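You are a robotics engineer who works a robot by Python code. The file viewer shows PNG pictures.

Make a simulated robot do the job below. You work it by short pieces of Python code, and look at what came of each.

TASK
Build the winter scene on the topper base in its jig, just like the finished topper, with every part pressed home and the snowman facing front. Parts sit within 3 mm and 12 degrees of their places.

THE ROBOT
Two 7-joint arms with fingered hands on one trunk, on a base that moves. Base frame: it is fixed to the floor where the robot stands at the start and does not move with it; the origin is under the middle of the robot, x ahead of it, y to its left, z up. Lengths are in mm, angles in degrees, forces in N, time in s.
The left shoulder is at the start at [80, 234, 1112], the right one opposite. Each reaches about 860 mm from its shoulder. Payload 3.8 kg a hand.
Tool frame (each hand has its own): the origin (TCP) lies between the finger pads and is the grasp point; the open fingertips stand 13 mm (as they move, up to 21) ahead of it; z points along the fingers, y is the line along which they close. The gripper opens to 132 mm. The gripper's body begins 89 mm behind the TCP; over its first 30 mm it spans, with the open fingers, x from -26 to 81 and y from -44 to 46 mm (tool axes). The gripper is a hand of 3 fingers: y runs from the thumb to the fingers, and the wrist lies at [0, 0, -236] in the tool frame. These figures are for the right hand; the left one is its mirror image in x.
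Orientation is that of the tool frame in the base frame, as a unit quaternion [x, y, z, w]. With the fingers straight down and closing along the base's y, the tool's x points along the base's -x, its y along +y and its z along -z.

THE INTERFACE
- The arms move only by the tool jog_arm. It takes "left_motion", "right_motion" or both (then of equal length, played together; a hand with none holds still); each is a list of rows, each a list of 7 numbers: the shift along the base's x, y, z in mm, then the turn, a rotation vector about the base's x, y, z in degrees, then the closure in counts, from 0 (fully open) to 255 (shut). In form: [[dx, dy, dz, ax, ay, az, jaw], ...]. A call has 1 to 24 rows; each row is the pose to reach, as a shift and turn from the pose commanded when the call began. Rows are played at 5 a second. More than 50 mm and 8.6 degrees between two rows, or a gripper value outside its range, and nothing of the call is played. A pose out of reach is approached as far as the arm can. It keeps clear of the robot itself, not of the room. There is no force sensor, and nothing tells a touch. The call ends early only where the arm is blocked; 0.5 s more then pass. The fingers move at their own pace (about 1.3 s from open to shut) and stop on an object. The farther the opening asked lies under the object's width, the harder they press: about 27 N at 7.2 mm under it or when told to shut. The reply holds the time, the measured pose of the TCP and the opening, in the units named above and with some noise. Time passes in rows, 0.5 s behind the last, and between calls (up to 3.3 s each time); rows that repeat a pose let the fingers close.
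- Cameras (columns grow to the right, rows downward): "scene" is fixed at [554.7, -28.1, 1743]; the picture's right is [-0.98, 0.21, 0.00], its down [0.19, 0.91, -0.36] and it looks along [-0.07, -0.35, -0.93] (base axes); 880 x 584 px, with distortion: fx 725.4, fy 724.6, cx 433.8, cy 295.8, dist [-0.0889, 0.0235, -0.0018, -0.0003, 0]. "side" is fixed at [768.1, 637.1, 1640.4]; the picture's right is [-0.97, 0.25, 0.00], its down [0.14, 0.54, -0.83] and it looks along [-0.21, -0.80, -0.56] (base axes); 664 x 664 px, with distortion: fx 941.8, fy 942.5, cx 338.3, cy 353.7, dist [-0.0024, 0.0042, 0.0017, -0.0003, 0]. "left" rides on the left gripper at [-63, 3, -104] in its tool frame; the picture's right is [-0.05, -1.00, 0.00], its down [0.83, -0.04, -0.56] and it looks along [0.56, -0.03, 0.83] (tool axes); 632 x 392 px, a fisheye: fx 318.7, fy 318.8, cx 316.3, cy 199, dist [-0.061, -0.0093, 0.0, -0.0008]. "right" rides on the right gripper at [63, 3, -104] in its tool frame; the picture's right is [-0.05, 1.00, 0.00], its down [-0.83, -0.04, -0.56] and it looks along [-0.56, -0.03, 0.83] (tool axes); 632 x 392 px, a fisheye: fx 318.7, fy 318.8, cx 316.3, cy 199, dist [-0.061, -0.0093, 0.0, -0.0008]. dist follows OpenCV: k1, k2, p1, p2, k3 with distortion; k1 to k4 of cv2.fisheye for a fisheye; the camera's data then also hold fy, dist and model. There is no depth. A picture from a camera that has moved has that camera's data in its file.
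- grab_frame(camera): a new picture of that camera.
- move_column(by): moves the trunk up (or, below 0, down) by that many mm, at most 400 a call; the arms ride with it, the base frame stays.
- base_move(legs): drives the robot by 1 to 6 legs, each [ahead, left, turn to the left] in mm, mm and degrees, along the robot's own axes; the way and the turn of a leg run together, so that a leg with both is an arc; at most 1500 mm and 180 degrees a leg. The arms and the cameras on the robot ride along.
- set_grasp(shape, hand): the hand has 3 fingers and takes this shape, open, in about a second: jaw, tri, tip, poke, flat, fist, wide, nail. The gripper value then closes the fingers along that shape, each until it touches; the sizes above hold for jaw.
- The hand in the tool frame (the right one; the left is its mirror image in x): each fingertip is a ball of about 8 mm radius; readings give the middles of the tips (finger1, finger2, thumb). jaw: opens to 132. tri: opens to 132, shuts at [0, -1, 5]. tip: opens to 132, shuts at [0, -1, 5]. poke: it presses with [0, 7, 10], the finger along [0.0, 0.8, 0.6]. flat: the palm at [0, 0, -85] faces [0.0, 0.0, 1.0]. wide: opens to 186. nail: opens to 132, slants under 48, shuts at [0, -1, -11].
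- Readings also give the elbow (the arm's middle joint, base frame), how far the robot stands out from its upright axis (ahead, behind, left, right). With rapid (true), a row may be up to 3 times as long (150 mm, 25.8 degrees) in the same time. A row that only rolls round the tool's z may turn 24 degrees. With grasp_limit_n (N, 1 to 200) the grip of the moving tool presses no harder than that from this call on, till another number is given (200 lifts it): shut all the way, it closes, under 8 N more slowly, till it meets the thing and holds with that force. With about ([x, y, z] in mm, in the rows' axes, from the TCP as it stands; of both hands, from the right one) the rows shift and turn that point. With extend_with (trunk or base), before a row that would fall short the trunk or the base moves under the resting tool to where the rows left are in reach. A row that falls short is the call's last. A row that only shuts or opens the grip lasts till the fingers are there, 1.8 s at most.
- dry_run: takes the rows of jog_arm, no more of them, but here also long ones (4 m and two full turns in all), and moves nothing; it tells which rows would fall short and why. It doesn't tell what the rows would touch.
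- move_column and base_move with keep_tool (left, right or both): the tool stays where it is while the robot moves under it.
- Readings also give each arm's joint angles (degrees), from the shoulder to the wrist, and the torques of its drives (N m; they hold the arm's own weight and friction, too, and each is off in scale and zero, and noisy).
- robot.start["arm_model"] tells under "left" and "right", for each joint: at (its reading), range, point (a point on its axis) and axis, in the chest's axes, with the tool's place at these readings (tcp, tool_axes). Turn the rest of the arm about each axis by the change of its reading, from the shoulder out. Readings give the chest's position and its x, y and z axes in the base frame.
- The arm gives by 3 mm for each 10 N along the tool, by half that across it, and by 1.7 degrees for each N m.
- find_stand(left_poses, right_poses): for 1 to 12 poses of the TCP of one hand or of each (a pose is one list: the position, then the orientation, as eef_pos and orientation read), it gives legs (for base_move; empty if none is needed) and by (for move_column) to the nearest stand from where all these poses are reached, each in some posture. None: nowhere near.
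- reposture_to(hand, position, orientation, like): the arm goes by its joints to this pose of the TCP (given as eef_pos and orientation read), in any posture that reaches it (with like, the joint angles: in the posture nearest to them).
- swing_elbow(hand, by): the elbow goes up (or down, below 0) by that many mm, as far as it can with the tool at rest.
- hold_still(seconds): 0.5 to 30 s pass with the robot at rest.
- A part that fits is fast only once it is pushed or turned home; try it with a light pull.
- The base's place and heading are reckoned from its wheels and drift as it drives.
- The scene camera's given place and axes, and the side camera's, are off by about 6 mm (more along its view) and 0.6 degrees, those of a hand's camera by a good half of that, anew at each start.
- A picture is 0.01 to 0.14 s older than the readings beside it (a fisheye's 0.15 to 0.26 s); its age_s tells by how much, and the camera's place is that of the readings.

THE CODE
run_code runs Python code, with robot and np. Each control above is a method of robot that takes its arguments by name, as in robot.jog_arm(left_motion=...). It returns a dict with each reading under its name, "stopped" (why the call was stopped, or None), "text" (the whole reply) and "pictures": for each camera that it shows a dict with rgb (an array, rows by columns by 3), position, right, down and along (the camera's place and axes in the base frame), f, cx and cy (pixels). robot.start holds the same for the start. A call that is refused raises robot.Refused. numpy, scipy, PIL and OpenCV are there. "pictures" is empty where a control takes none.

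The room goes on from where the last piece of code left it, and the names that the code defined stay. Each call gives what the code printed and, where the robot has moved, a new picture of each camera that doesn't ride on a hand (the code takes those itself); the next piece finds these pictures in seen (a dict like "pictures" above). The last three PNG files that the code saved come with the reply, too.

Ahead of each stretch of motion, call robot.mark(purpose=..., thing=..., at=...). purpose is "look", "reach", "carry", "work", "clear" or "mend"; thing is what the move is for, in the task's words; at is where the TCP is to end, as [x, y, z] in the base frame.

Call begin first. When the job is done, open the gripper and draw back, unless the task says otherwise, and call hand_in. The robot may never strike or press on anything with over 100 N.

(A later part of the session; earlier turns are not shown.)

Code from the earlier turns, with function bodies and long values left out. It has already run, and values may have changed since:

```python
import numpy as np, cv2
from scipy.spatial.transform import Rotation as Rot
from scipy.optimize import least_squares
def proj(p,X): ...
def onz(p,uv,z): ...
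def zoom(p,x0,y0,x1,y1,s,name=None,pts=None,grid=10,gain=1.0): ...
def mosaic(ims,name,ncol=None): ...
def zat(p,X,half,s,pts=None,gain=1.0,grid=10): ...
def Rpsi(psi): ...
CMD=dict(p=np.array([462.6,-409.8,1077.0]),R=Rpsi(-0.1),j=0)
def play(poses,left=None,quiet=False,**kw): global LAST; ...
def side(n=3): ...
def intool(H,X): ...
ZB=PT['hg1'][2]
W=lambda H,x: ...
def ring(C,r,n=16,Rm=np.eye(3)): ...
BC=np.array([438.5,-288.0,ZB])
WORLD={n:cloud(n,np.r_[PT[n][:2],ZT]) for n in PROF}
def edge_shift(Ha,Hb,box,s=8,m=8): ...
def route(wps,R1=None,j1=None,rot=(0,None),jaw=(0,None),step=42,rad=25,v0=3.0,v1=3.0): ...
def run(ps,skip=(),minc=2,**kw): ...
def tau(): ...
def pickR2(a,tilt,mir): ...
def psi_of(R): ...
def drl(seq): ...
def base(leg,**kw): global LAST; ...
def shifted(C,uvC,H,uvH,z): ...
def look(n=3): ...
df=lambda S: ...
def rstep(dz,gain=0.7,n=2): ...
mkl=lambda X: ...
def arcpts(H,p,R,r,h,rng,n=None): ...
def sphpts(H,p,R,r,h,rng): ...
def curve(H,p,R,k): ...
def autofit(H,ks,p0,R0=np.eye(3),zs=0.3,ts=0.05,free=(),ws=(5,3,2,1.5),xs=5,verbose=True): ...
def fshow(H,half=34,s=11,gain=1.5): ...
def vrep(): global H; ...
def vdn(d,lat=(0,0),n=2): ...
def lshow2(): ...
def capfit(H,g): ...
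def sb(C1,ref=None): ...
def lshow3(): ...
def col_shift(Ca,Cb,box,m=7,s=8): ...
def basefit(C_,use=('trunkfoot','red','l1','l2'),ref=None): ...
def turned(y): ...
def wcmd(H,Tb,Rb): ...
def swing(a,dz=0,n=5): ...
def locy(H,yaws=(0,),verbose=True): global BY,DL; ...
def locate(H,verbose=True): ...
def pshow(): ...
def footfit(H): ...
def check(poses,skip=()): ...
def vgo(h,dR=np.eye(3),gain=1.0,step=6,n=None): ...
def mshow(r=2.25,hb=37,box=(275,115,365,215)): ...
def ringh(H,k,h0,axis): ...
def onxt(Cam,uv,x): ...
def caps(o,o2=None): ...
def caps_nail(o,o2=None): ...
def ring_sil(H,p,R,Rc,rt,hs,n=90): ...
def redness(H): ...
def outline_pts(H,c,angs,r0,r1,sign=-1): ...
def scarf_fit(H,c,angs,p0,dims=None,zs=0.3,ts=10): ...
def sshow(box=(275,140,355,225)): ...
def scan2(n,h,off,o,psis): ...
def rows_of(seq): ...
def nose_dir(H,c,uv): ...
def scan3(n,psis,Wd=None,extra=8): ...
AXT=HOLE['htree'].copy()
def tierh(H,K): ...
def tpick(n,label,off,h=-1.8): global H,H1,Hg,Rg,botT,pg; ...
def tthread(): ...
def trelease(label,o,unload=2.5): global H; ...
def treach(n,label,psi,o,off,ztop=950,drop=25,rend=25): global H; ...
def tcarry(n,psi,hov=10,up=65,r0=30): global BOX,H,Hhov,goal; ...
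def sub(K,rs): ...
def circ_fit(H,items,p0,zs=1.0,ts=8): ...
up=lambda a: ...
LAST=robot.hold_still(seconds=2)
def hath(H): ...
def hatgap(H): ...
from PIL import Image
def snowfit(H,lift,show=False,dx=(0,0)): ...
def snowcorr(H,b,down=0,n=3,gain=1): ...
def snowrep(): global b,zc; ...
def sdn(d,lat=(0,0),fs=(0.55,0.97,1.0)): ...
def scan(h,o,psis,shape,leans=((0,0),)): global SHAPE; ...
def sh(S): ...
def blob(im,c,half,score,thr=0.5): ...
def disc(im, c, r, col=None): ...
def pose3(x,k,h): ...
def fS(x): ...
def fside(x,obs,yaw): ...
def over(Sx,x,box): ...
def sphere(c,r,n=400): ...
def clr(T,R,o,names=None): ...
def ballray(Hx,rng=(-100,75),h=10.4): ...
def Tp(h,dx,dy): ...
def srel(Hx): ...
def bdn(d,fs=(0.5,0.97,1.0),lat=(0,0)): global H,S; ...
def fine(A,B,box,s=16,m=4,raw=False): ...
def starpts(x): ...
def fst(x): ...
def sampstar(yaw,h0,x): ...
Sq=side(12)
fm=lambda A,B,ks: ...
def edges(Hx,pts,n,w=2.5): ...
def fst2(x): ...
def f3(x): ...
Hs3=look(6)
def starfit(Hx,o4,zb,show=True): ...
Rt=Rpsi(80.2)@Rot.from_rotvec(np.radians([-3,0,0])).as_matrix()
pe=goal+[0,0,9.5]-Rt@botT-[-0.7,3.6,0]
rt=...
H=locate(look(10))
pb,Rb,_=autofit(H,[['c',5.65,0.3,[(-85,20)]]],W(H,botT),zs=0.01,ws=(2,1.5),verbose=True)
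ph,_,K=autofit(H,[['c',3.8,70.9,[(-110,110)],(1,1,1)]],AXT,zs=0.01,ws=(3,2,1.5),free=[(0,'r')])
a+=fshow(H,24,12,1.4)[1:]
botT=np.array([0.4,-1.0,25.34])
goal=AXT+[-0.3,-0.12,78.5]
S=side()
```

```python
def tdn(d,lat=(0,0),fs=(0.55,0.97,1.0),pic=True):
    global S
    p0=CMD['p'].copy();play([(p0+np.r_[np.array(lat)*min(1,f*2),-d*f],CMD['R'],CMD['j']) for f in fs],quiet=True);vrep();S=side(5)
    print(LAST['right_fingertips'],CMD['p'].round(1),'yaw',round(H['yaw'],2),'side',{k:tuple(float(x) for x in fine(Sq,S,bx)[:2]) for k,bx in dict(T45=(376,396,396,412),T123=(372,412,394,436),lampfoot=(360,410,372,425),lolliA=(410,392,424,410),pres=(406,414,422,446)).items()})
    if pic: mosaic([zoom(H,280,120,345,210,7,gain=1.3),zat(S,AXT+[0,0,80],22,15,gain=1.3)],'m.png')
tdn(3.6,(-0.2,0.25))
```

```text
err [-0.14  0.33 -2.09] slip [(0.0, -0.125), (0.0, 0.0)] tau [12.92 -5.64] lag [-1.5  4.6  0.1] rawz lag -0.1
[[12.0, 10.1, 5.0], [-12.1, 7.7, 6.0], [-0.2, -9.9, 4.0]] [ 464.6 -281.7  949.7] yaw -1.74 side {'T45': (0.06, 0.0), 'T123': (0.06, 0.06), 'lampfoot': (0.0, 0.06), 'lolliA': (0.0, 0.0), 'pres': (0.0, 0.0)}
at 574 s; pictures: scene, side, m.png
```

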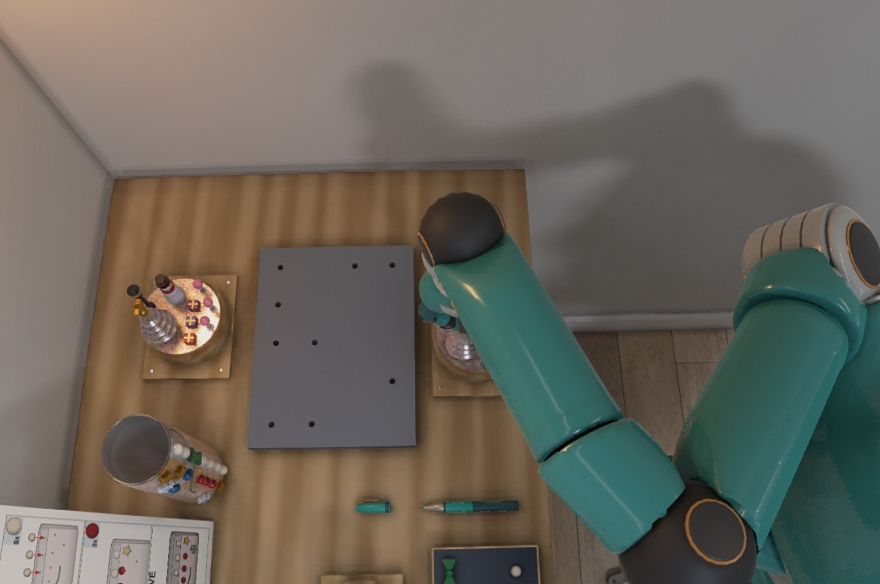

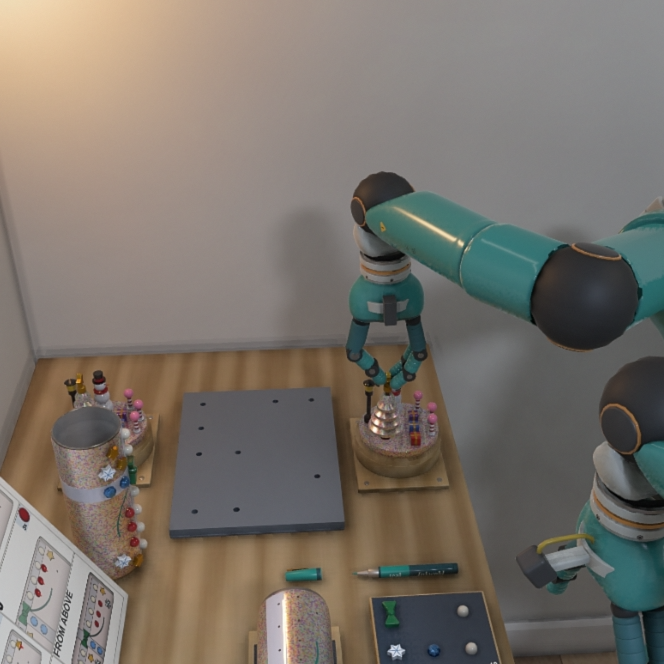

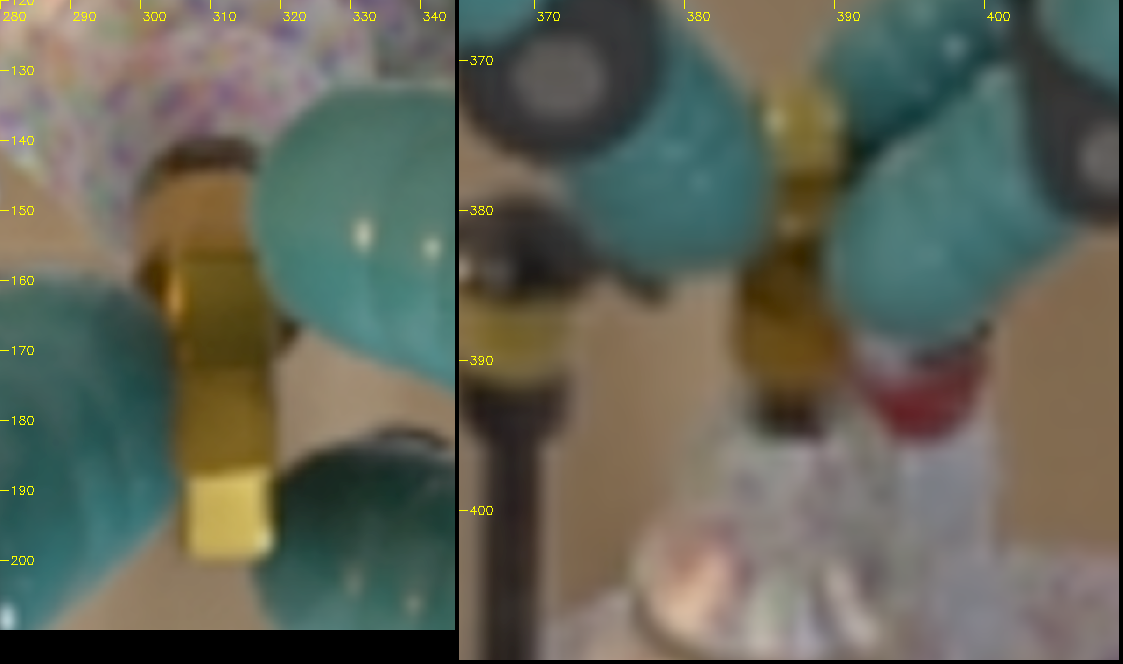

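```python
tdn(3.8)
```

```text
err [-0.29  0.73 -5.42] slip [(-0.25, 0.0), (0.0, 0.0)] tau [13.15 -5.69] lag [-1.6  5.   0.6] rawz lag -0.5
[[12.0, 10.1, 5.0], [-12.1, 7.7, 6.0], [-0.2, -9.9, 4.0]] [ 464.6 -281.7  945.9] yaw -1.75 side {'T45': (0.06, 0.06), 'T123': (0.06, 0.0), 'lampfoot': (0.0, 0.0), 'lolliA': (0.0, 0.0), 'pres': (0.0, 0.0)}
at 574 s; pictures: scene, side, m.png
```

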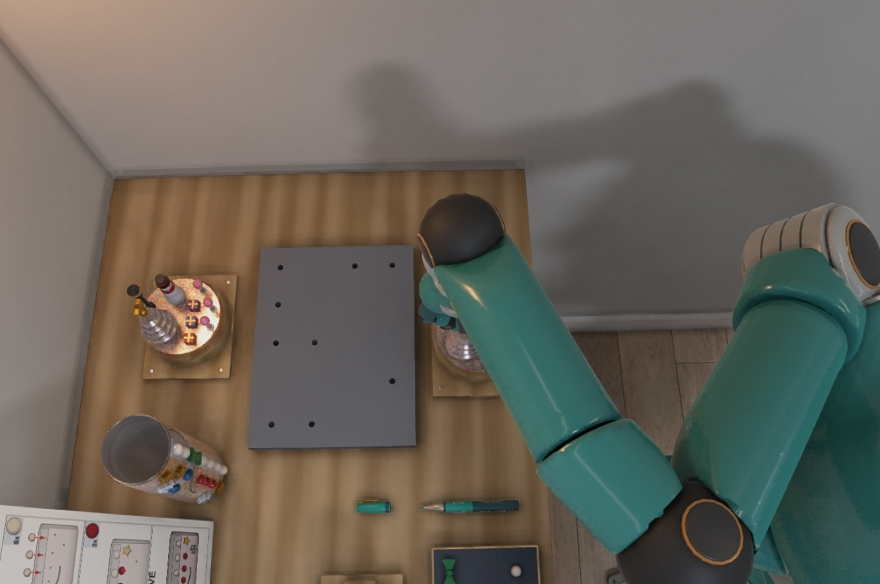

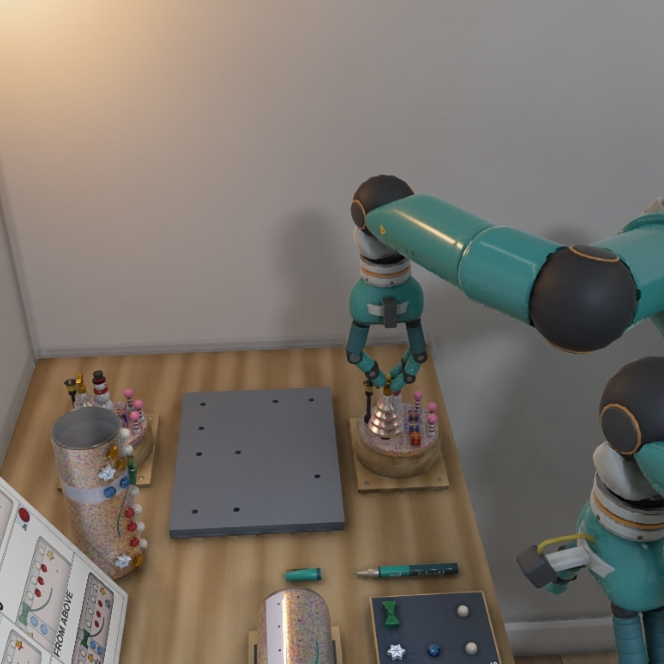

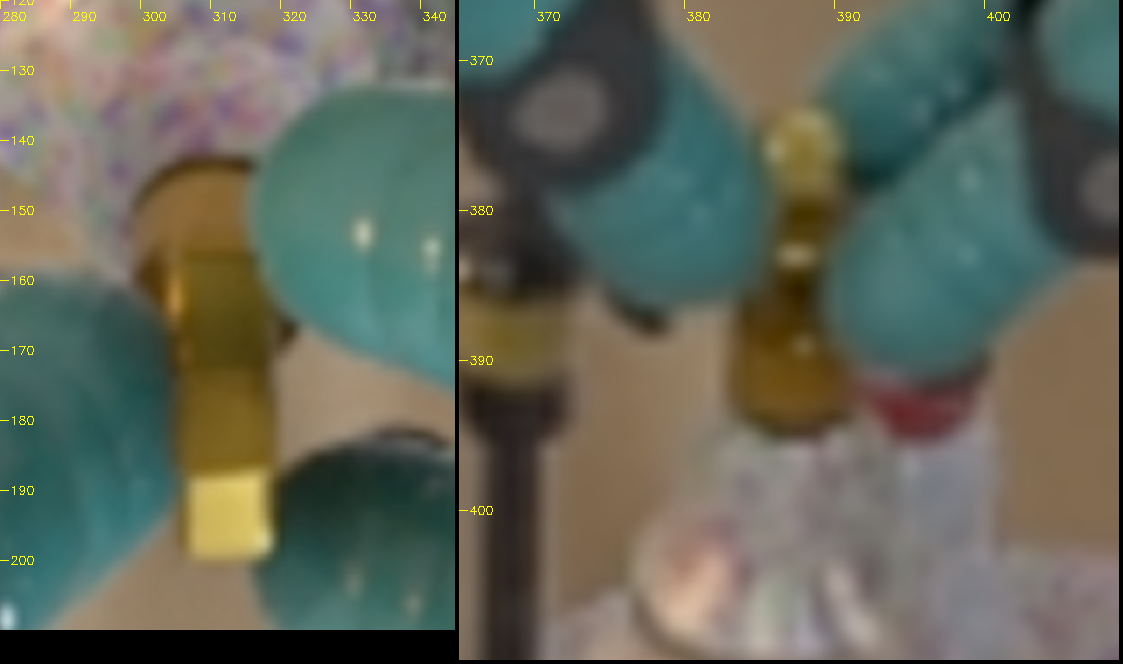

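```python
tdn(1.0,(0.1,-0.25))
```

```text
err [-0.58 -0.12 -6.21] slip [(-0.25, 0.125), (0.0, 0.125)] tau [12.11 -4.48] lag [-2.1  4.4  0.8] rawz lag 0.3
[[12.0, 10.1, 5.0], [-12.1, 7.7, 6.0], [-0.2, -9.9, 4.0]] [ 464.7 -282.   944.9] yaw -1.74 side {'T45': (0.06, 0.0), 'T123': (0.06, 0.0), 'lampfoot': (0.0, 0.06), 'lolliA': (0.0, 0.0), 'pres': (0.0, 0.0)}
at 575 s; pictures: scene, side, m.png
```

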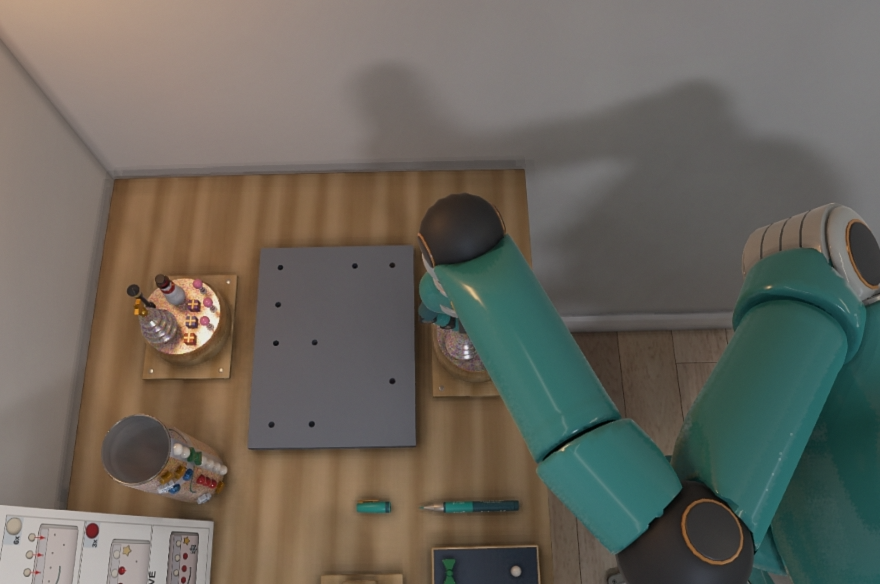

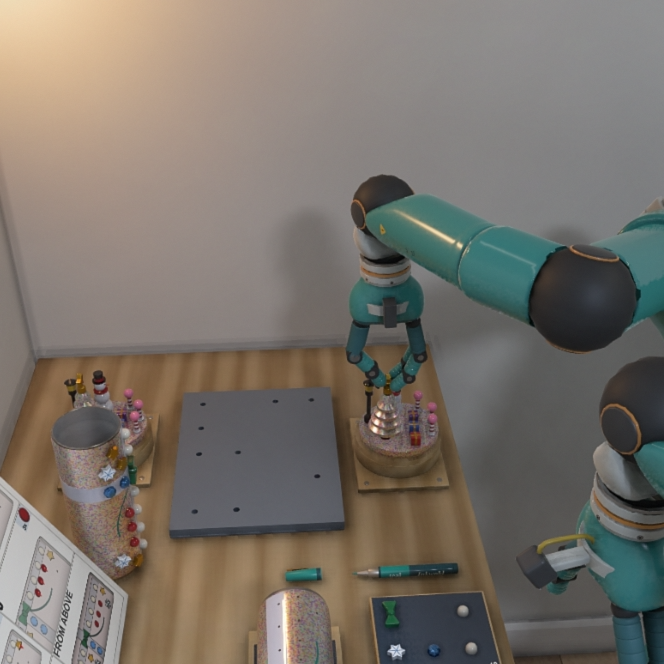

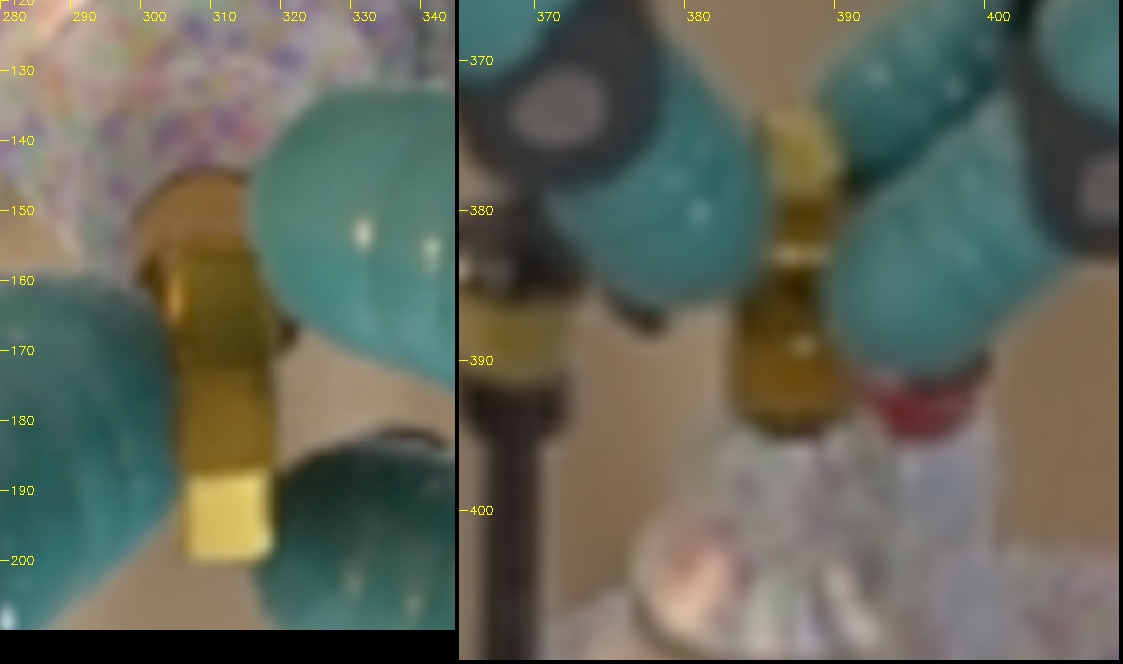

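```python
robot.mark(purpose="work",thing="star (press home)",at=(CMD['p']-[0,0,4]).round(1).tolist())
p0=CMD['p'].copy();play([(p0-[0,0,2.4*f],CMD['R'],CMD['j']) for f in (0.1,0.55,0.97,1.0)],quiet=True,grasp_limit_n=6);vrep();S=side(5)
print(LAST['right_fingertips'],CMD['p'].round(1),{k:tuple(float(x) for x in fine(Sq,S,bx)[:2]) for k,bx in dict(T45=(376,398,396,412),T123=(372,412,394,436),lampfoot=(360,410,372,425)).items()})
mosaic([zoom(H,280,120,345,210,7,gain=1.3),zat(S,AXT+[0,0,80],22,15,gain=1.3)],'m.png')
```

```text
err [-0.58 -0.11 -7.76] slip [(0.875, -0.75), (1.0, 0.25)] tau [12.03 -5.21] lag [-2.1  4.4  1.7] rawz lag 2.7
[[11.6, 8.3, 6.1], [-12.1, 7.7, 6.0], [-0.2, -9.9, 4.0]] [ 464.7 -282.   942.5] {'T45': (0.19, -0.06), 'T123': (0.12, 0.0), 'lampfoot': (0.06, 0.12)}
at 576 s; pictures: scene, side, m.png
```

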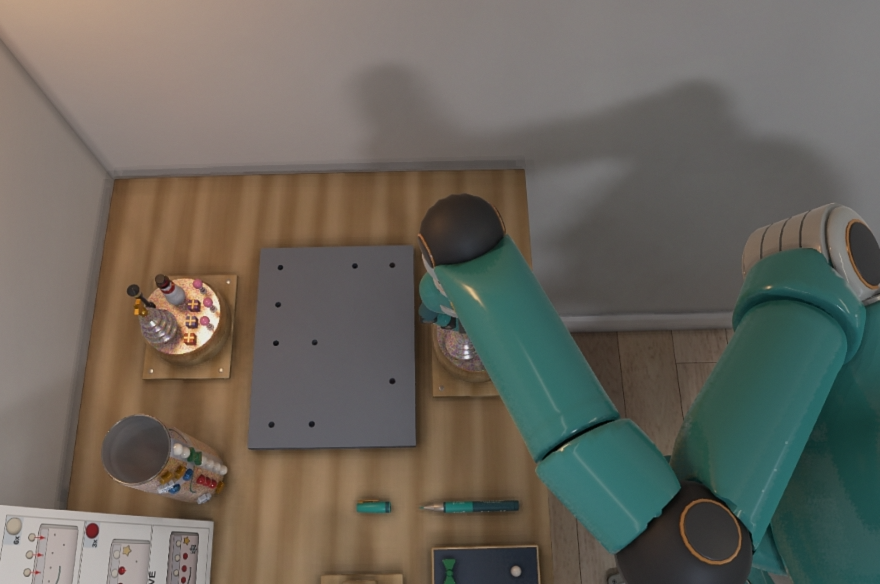

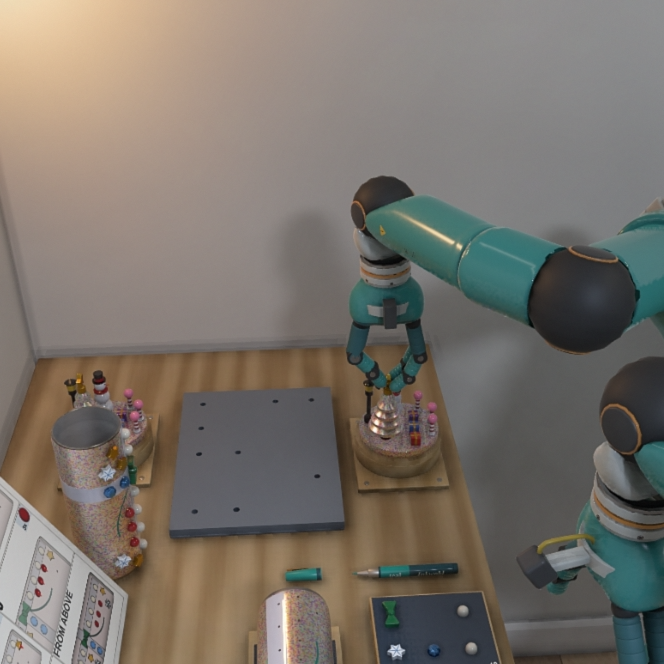

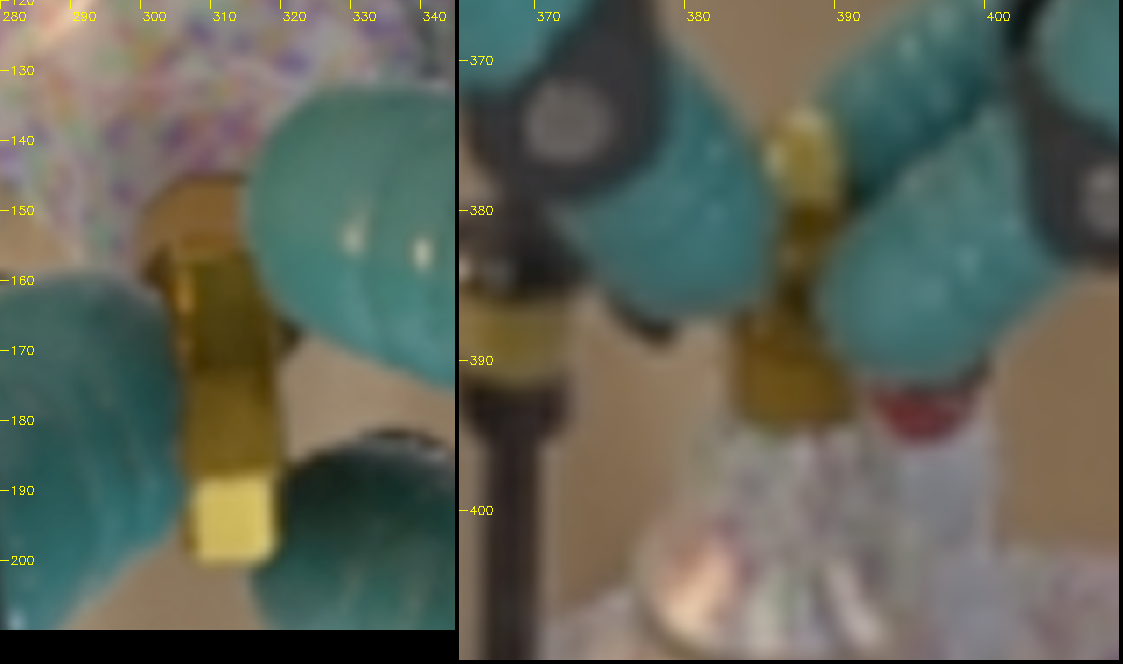

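```python
Ht1=H;St1=S
tdn(1.5,(0.3,0.0));Ht2=H;St2=S
print(fine(St1,St2,(383,374,391,396)),fine(Ht1,Ht2,(285,115,325,143)),fine(Ht1,Ht2,(300,143,314,160)))
```

```text
err [ 0.35 -0.81 -8.51] slip [(1.0, 0.125), (1.0, 1.125)] tau [10.22 -3.54] lag [-1.4  3.7  2.4] rawz lag 3.2
[[12.3, 8.5, 5.0], [-12.0, 7.5, 4.9], [-0.2, -9.9, 4.0]] [ 465. -282.  941.] yaw -1.78 side {'T45': (-0.12, -0.06), 'T123': (0.0, 0.06), 'lampfoot': (0.0, 0.12), 'lolliA': (0.0, 0.0), 'pres': (0.0, 0.0)}
(np.float64(-0.69), np.float64(0.12), 0.93) (np.float64(0.69), np.float64(0.5), 0.91) (np.float64(0.25), np.float64(0.44), 0.83)
at 577 s; pictures: scene, side, m.png
```

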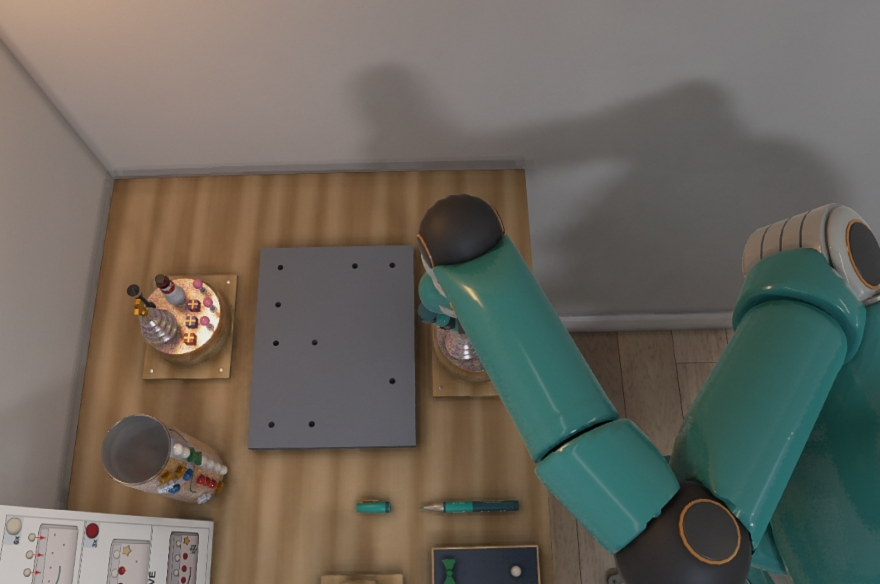

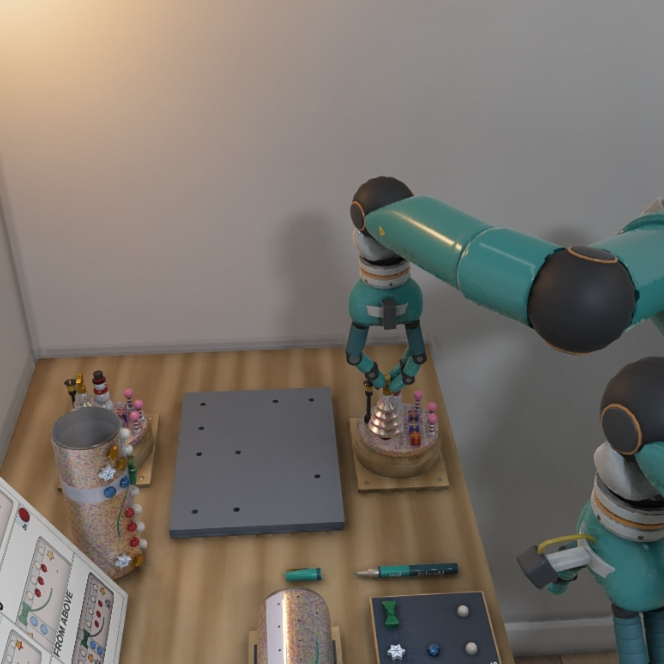

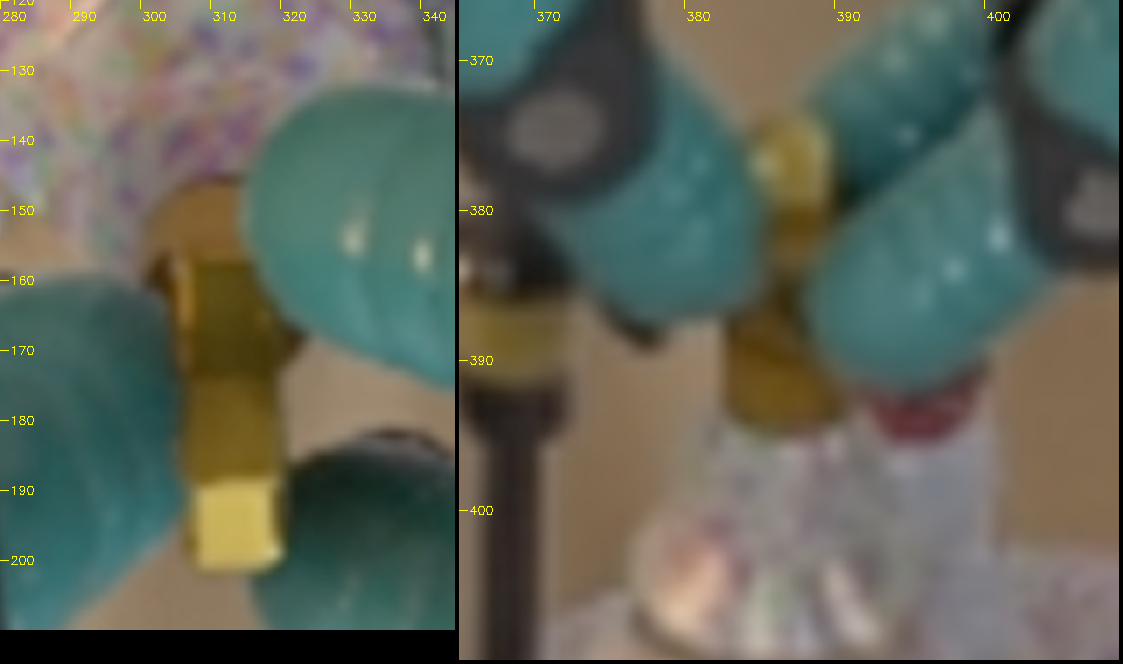

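```python
robot.mark(purpose="work",thing="star (light pull)",at=(CMD['p']+[0,0,6.2]).round(1).tolist())
tdn(-6.2,(0,0),fs=(0.3,0.6,0.88,0.99,1.0),pic=False);S=side(10);Ht3=H;St3=S
print({k:tuple(float(x) for x in fine(St2,S,bx)[:2]) for k,bx in dict(star=(383,386,390,394),T45=(376,398,396,412),T123=(372,412,394,436),lampfoot=(360,410,372,425),red=(408,432,422,448),rimnear=(375,448,420,462),rimL=(354,420,366,445),lolliA=(410,392,424,410),lolliC=(426,412,438,434)).items()})
mosaic([zoom(x,352,364,440,466,8,gain=1.3) for x in(St2,S)],'m.png')
```

```text
err [ 0.11 -0.48 -4.56] slip [(0.0, -0.25), (0.875, -0.125)] tau [13.23 -5.43] lag [-1.6  4.1  0.2] rawz lag -0.4
[[12.3, 8.5, 5.0], [-12.4, 8.3, 5.8], [-0.2, -9.9, 4.0]] [ 465.  -282.   947.2] yaw -1.78 side {'T45': (-0.06, -1.62), 'T123': (0.12, -1.5), 'lampfoot': (-0.06, -0.31), 'lolliA': (0.0, 0.0), 'pres': (0.0, 0.0)}
{'star': (0.38, -1.75), 'T45': (0.12, -1.5), 'T123': (0.19, -1.5), 'lampfoot': (-0.06, -0.44), 'red': (0.0, 0.0), 'rimnear': (0.0, 0.0), 'rimL': (0.0, -0.06), 'lolliA': (0.0, 0.0), 'lolliC': (0.06, 0.0)}
at 578 s; pictures: scene, side, m.png
```

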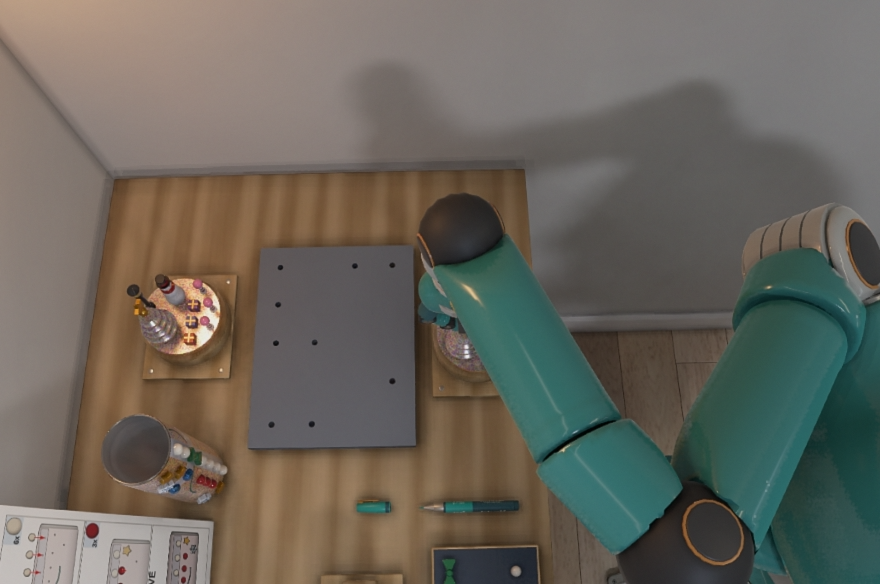

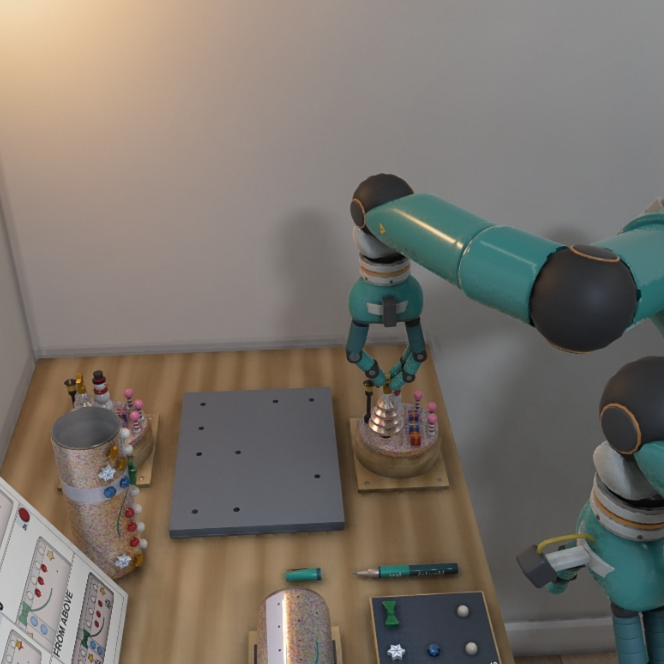

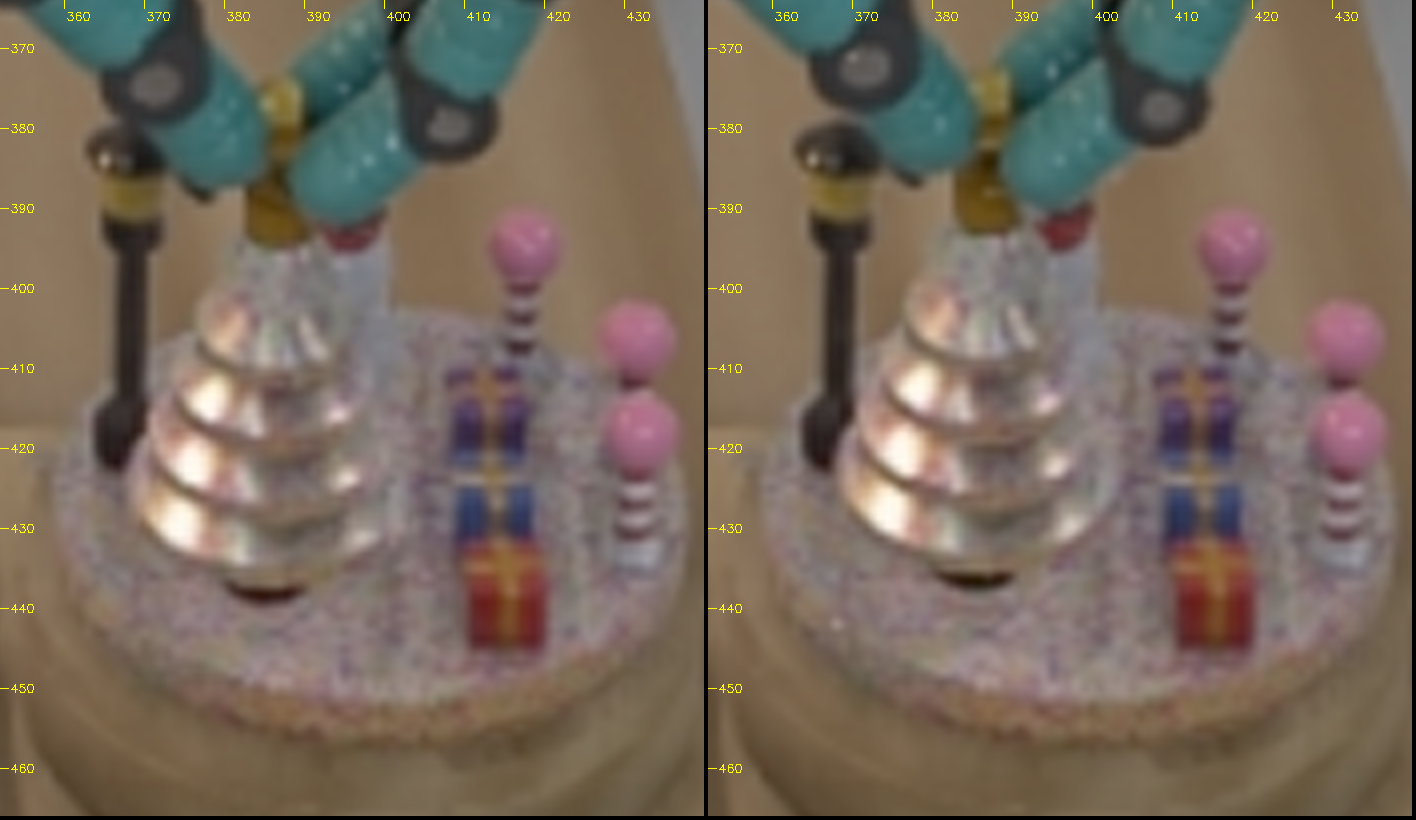

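```python
Hin=locate(look(10));Sin=side(12);Sseat=St2
P=np.vstack([ring(AXT+[0,0,h+2.5],r_,36) for h,r_ in[(15,23.2),(27,19.9),(39,16.6),(51,13.3),(63,10)]])
Image.fromarray(zoom(Hin,230,30,400,210,6,pts=proj(Hin,P),gain=1.2)).save('a.png')
```

```text
locate [ 0.23 -0.92  0.54 -0.04  0.02  0.08] px 12237 ncc 0.81
base yaw -1.78
at 578 s; pictures: a.png
```

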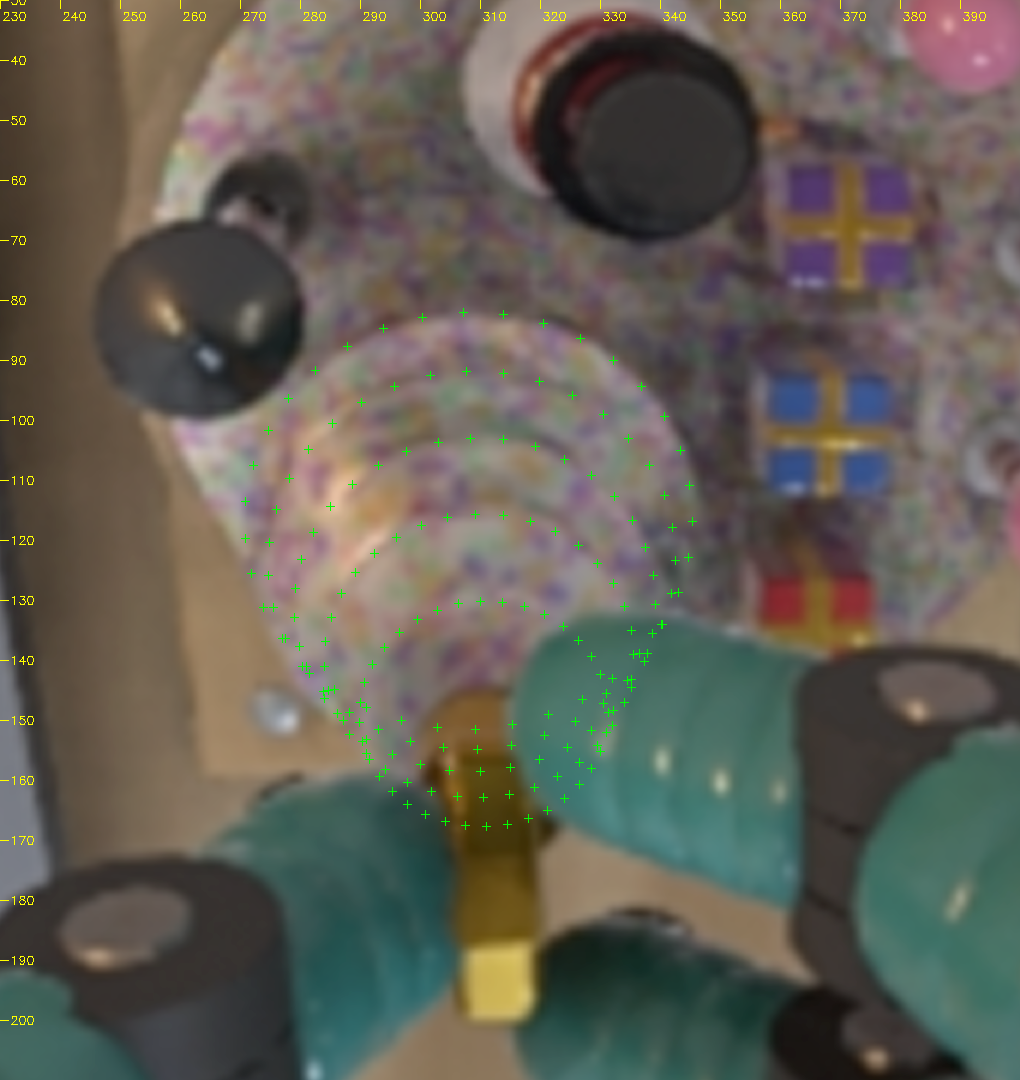

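```python
LIFT0=2.6;cdir=(Hin['position']-AXT)*[1,1,0];cdir/=np.linalg.norm(cdir)
PB=(293,85,327,103);PB2=(296,118,322,140)
def treerep(show=True):
    """peg tip and top of the hanging tree, against the in-hole picture Hin"""
    out=[]
    for bx,h,r_ in((PB,24,19),(PB2,60,9.5)):
        du,dv,q=fine(Hin,H,bx,m=8);Pw=AXT+cdir*r_+[0,0,h+LIFT0];Pt=intool(Hin,Pw)[0];P=W(H,Pt);uv=proj(H,P)[0]+[du,dv];Q=onz(H,uv,P[2])[0]
        out.append(((Q-Pw)[:2],(round(float(du),2),round(float(dv),2),q),P[2]-Pw[2]))
    lo,hi=out[0][0],out[1][0];piv=(W(H,intool(Hin,AXT+[0,0,92+LIFT0])[0])-AXT)[:2];tip=piv+(lo-piv)*100/68
    print('lift',round(out[0][2]+LIFT0,2),'pivot',piv.round(2),'upper',hi.round(2),'lower',lo.round(2),'tip',tip.round(2),out[0][1],out[1][1]);return piv,tip
def tside(S): print('side',{k:tuple(float(x) for x in fine(Sseat,S,bx,m=9)[:2]) for k,bx in dict(foot=(378,435,392,442),T123=(372,412,394,433),star=(383,386,390,394),red=(408,432,422,448),lolliA=(410,392,424,410)).items()})
robot.mark(purpose="mend",thing="tree (lift clear, back over its hole)",at=(CMD['p']+[0,0,9]).round(1).tolist())
p0=CMD['p'].copy()
dz=[2,5.5,10,17,24,28,28,25,19,13.5,10.2,9.1,9.0]
play([(p0+[0,0,d],CMD['R'],CMD['j']) for d in dz],quiet=True);H=locate(look(6));S=side(6);piv,tip=treerep();tside(S);print(LAST['right_fingertips'])
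mosaic([zoom(H,245,60,375,210,5,gain=1.2),zoom(S,352,354,440,456,7,gain=1.3)],'m.png')
```

```text
locate [ 0.49  0.52 -0.69 -0.03 -0.08  0.13] px 13202 ncc 0.81
base yaw -1.83
lift 11.88 pivot [-0.26  0.6 ] upper [0.19 0.46] lower [0.86 0.13] tip [ 1.38 -0.09] (-1.44, -0.44, 0.82) (-0.62, -0.12, 0.9)
side {'foot': (0.19, -6.88), 'T123': (0.19, -7.19), 'star': (1.12, -7.62), 'red': (0.0, -0.06), 'lolliA': (0.0, 0.0)}
[[12.3, 9.0, 5.7], [-12.4, 8.3, 5.8], [-0.2, -9.9, 4.0]]
at 581 s; pictures: scene, side, m.png
```

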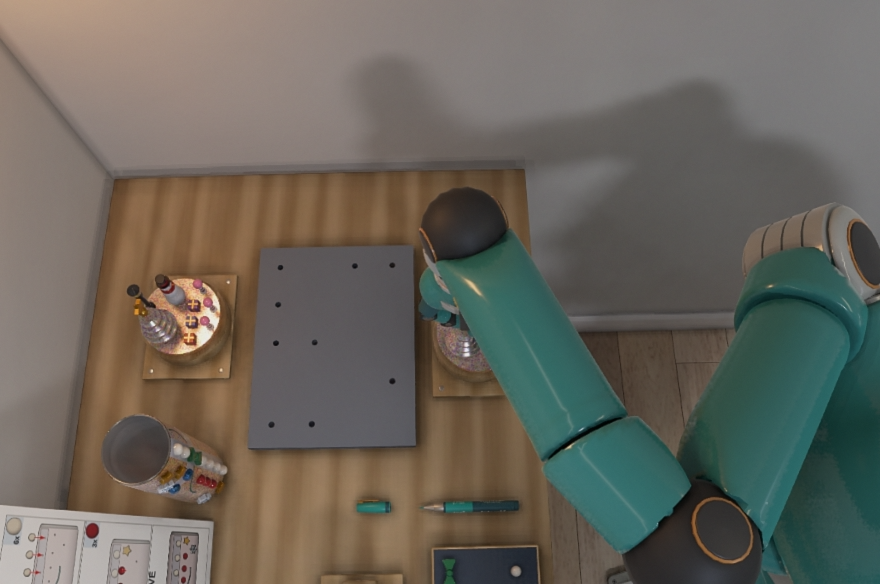

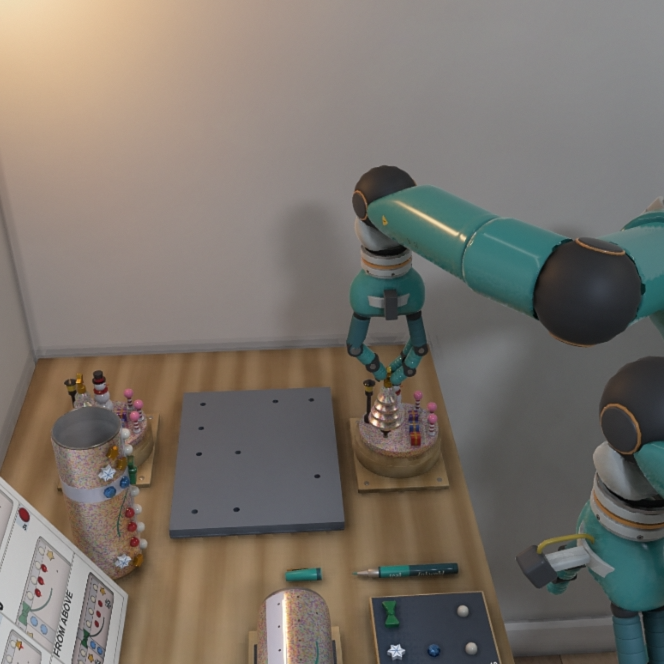

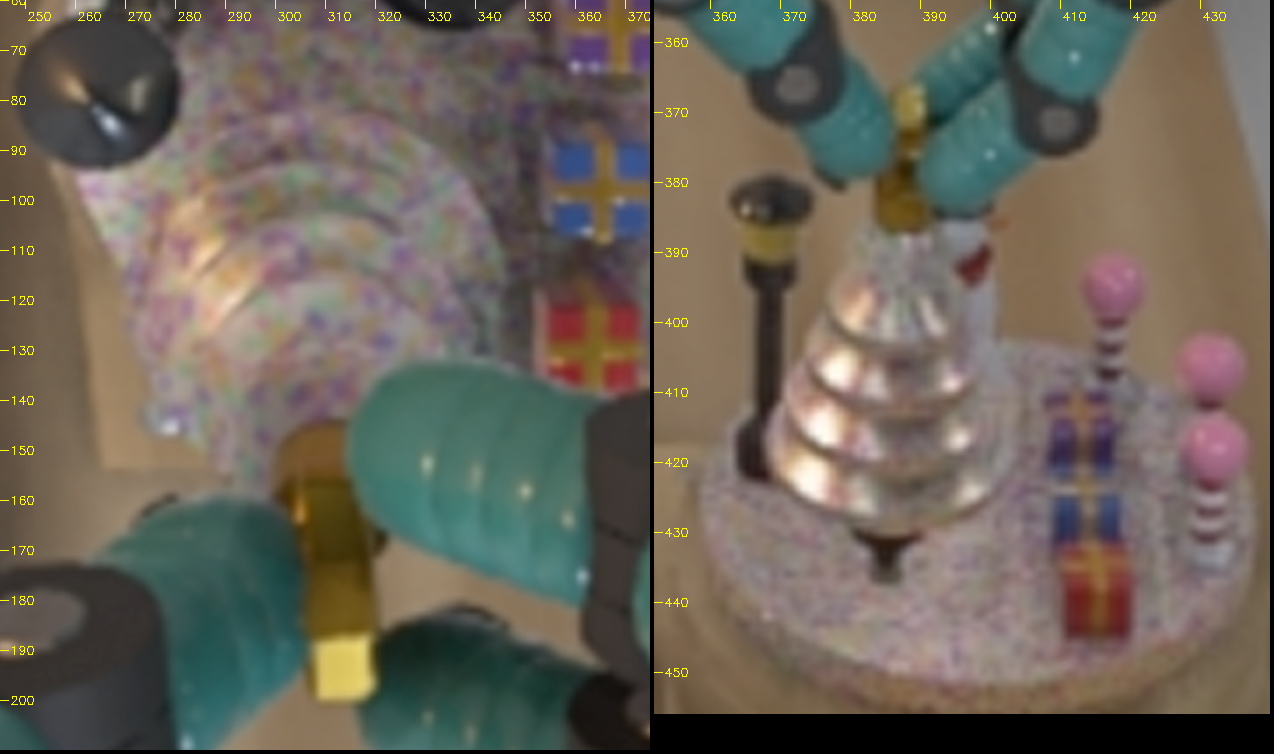

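```python
S=side(16)
def pegprof(S):
    g=np.log(S['rgb'].astype(np.float32).mean(-1)+5);xs_=np.arange(379,392)
    for v in range(429,440):
        row=g[v,379:392];bg=np.median(np.r_[row[:2],row[-2:]]);w=np.maximum(bg-row-0.08,0)
        print(v,round(float((w*xs_).sum()/max(w.sum(),1e-6)),2),round(float(w.sum()),2))
pegprof(S)
Image.fromarray(zoom(S,372,422,398,446,30,gain=1.5)).save('a.png')
hole=pose3(np.r_[least_squares(fside,BC[:2],args=([disc(S['rgb'],c,4.6) for c in[(417.6,395),(431.5,406.3),(432,418.5)]],-2.0)).x,-2.0],'trunk',0);print(proj(S,hole),proj(S,hole+[0,0,4]),proj(S,hole+[0,0,12]))
```

```text
429 380.52 0.19
430 383.14 1.76
431 385.21 8.5
432 385.23 7.67
433 385.06 5.09
434 385.02 4.0
435 385.01 2.99
436 384.96 2.71
437 385.12 1.84
438 385.67 0.22
439 381.8 0.03
[[385.0904995  436.70219695]] [[385.1779952  434.35696215]] [[385.35392376 429.64103853]]
at 581 s; pictures: a.png
```

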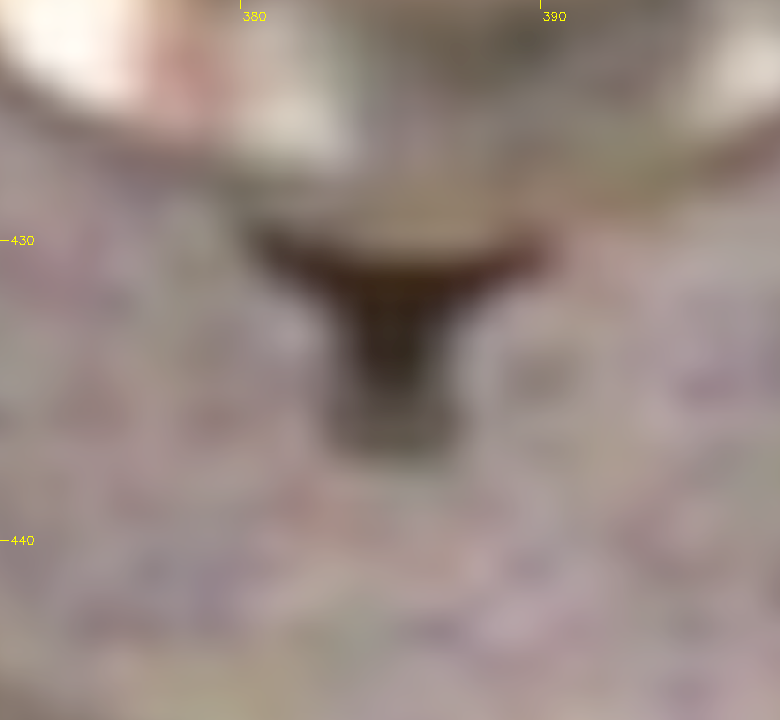

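```python
robot.mark(purpose="mend",thing="tree (peg back into its hole)",at=(CMD['p']-[0,0,10]).round(1).tolist())
Hout=H
def wdn(d,lat=(0,0),fs=(0.5,0.85,0.99,1.0)):
    global H,S,piv,tip
    p0=CMD['p'].copy();play([(p0+np.r_[np.array(lat)*min(1,f*2),-d*f],CMD['R'],CMD['j']) for f in fs],quiet=True);H=locate(look(5),verbose=False);S=side(8);piv,tip=treerep();tside(S)
    print('star slip',edge_shift(Hout,H,(305,165,319,202)),'tau',tau(),'lag',(H['T']-CMD['p']).round(1))
wdn(5.8,(-0.1,-0.1))
mosaic([zoom(H,245,60,375,210,4,gain=1.2),zoom(S,366,410,406,450,15,gain=1.3)],'m.png')
```

```text
lift 6.03 pivot [0.65 0.19] upper [0.79 0.04] lower [ 1.02 -0.18] tip [ 1.19 -0.36] (-0.25, -0.75, 0.88) (-0.06, -0.38, 0.95)
side {'foot': (-0.19, -3.19), 'T123': (-0.12, -3.56), 'star': (0.38, -4.06), 'red': (0.0, -0.06), 'lolliA': (0.0, 0.0)}
star slip (-0.125, 0.0, 0.88) tau [13.16 -5.45] lag [-0.9  4.3  0.4]
at 582 s; pictures: scene, side, m.png
```

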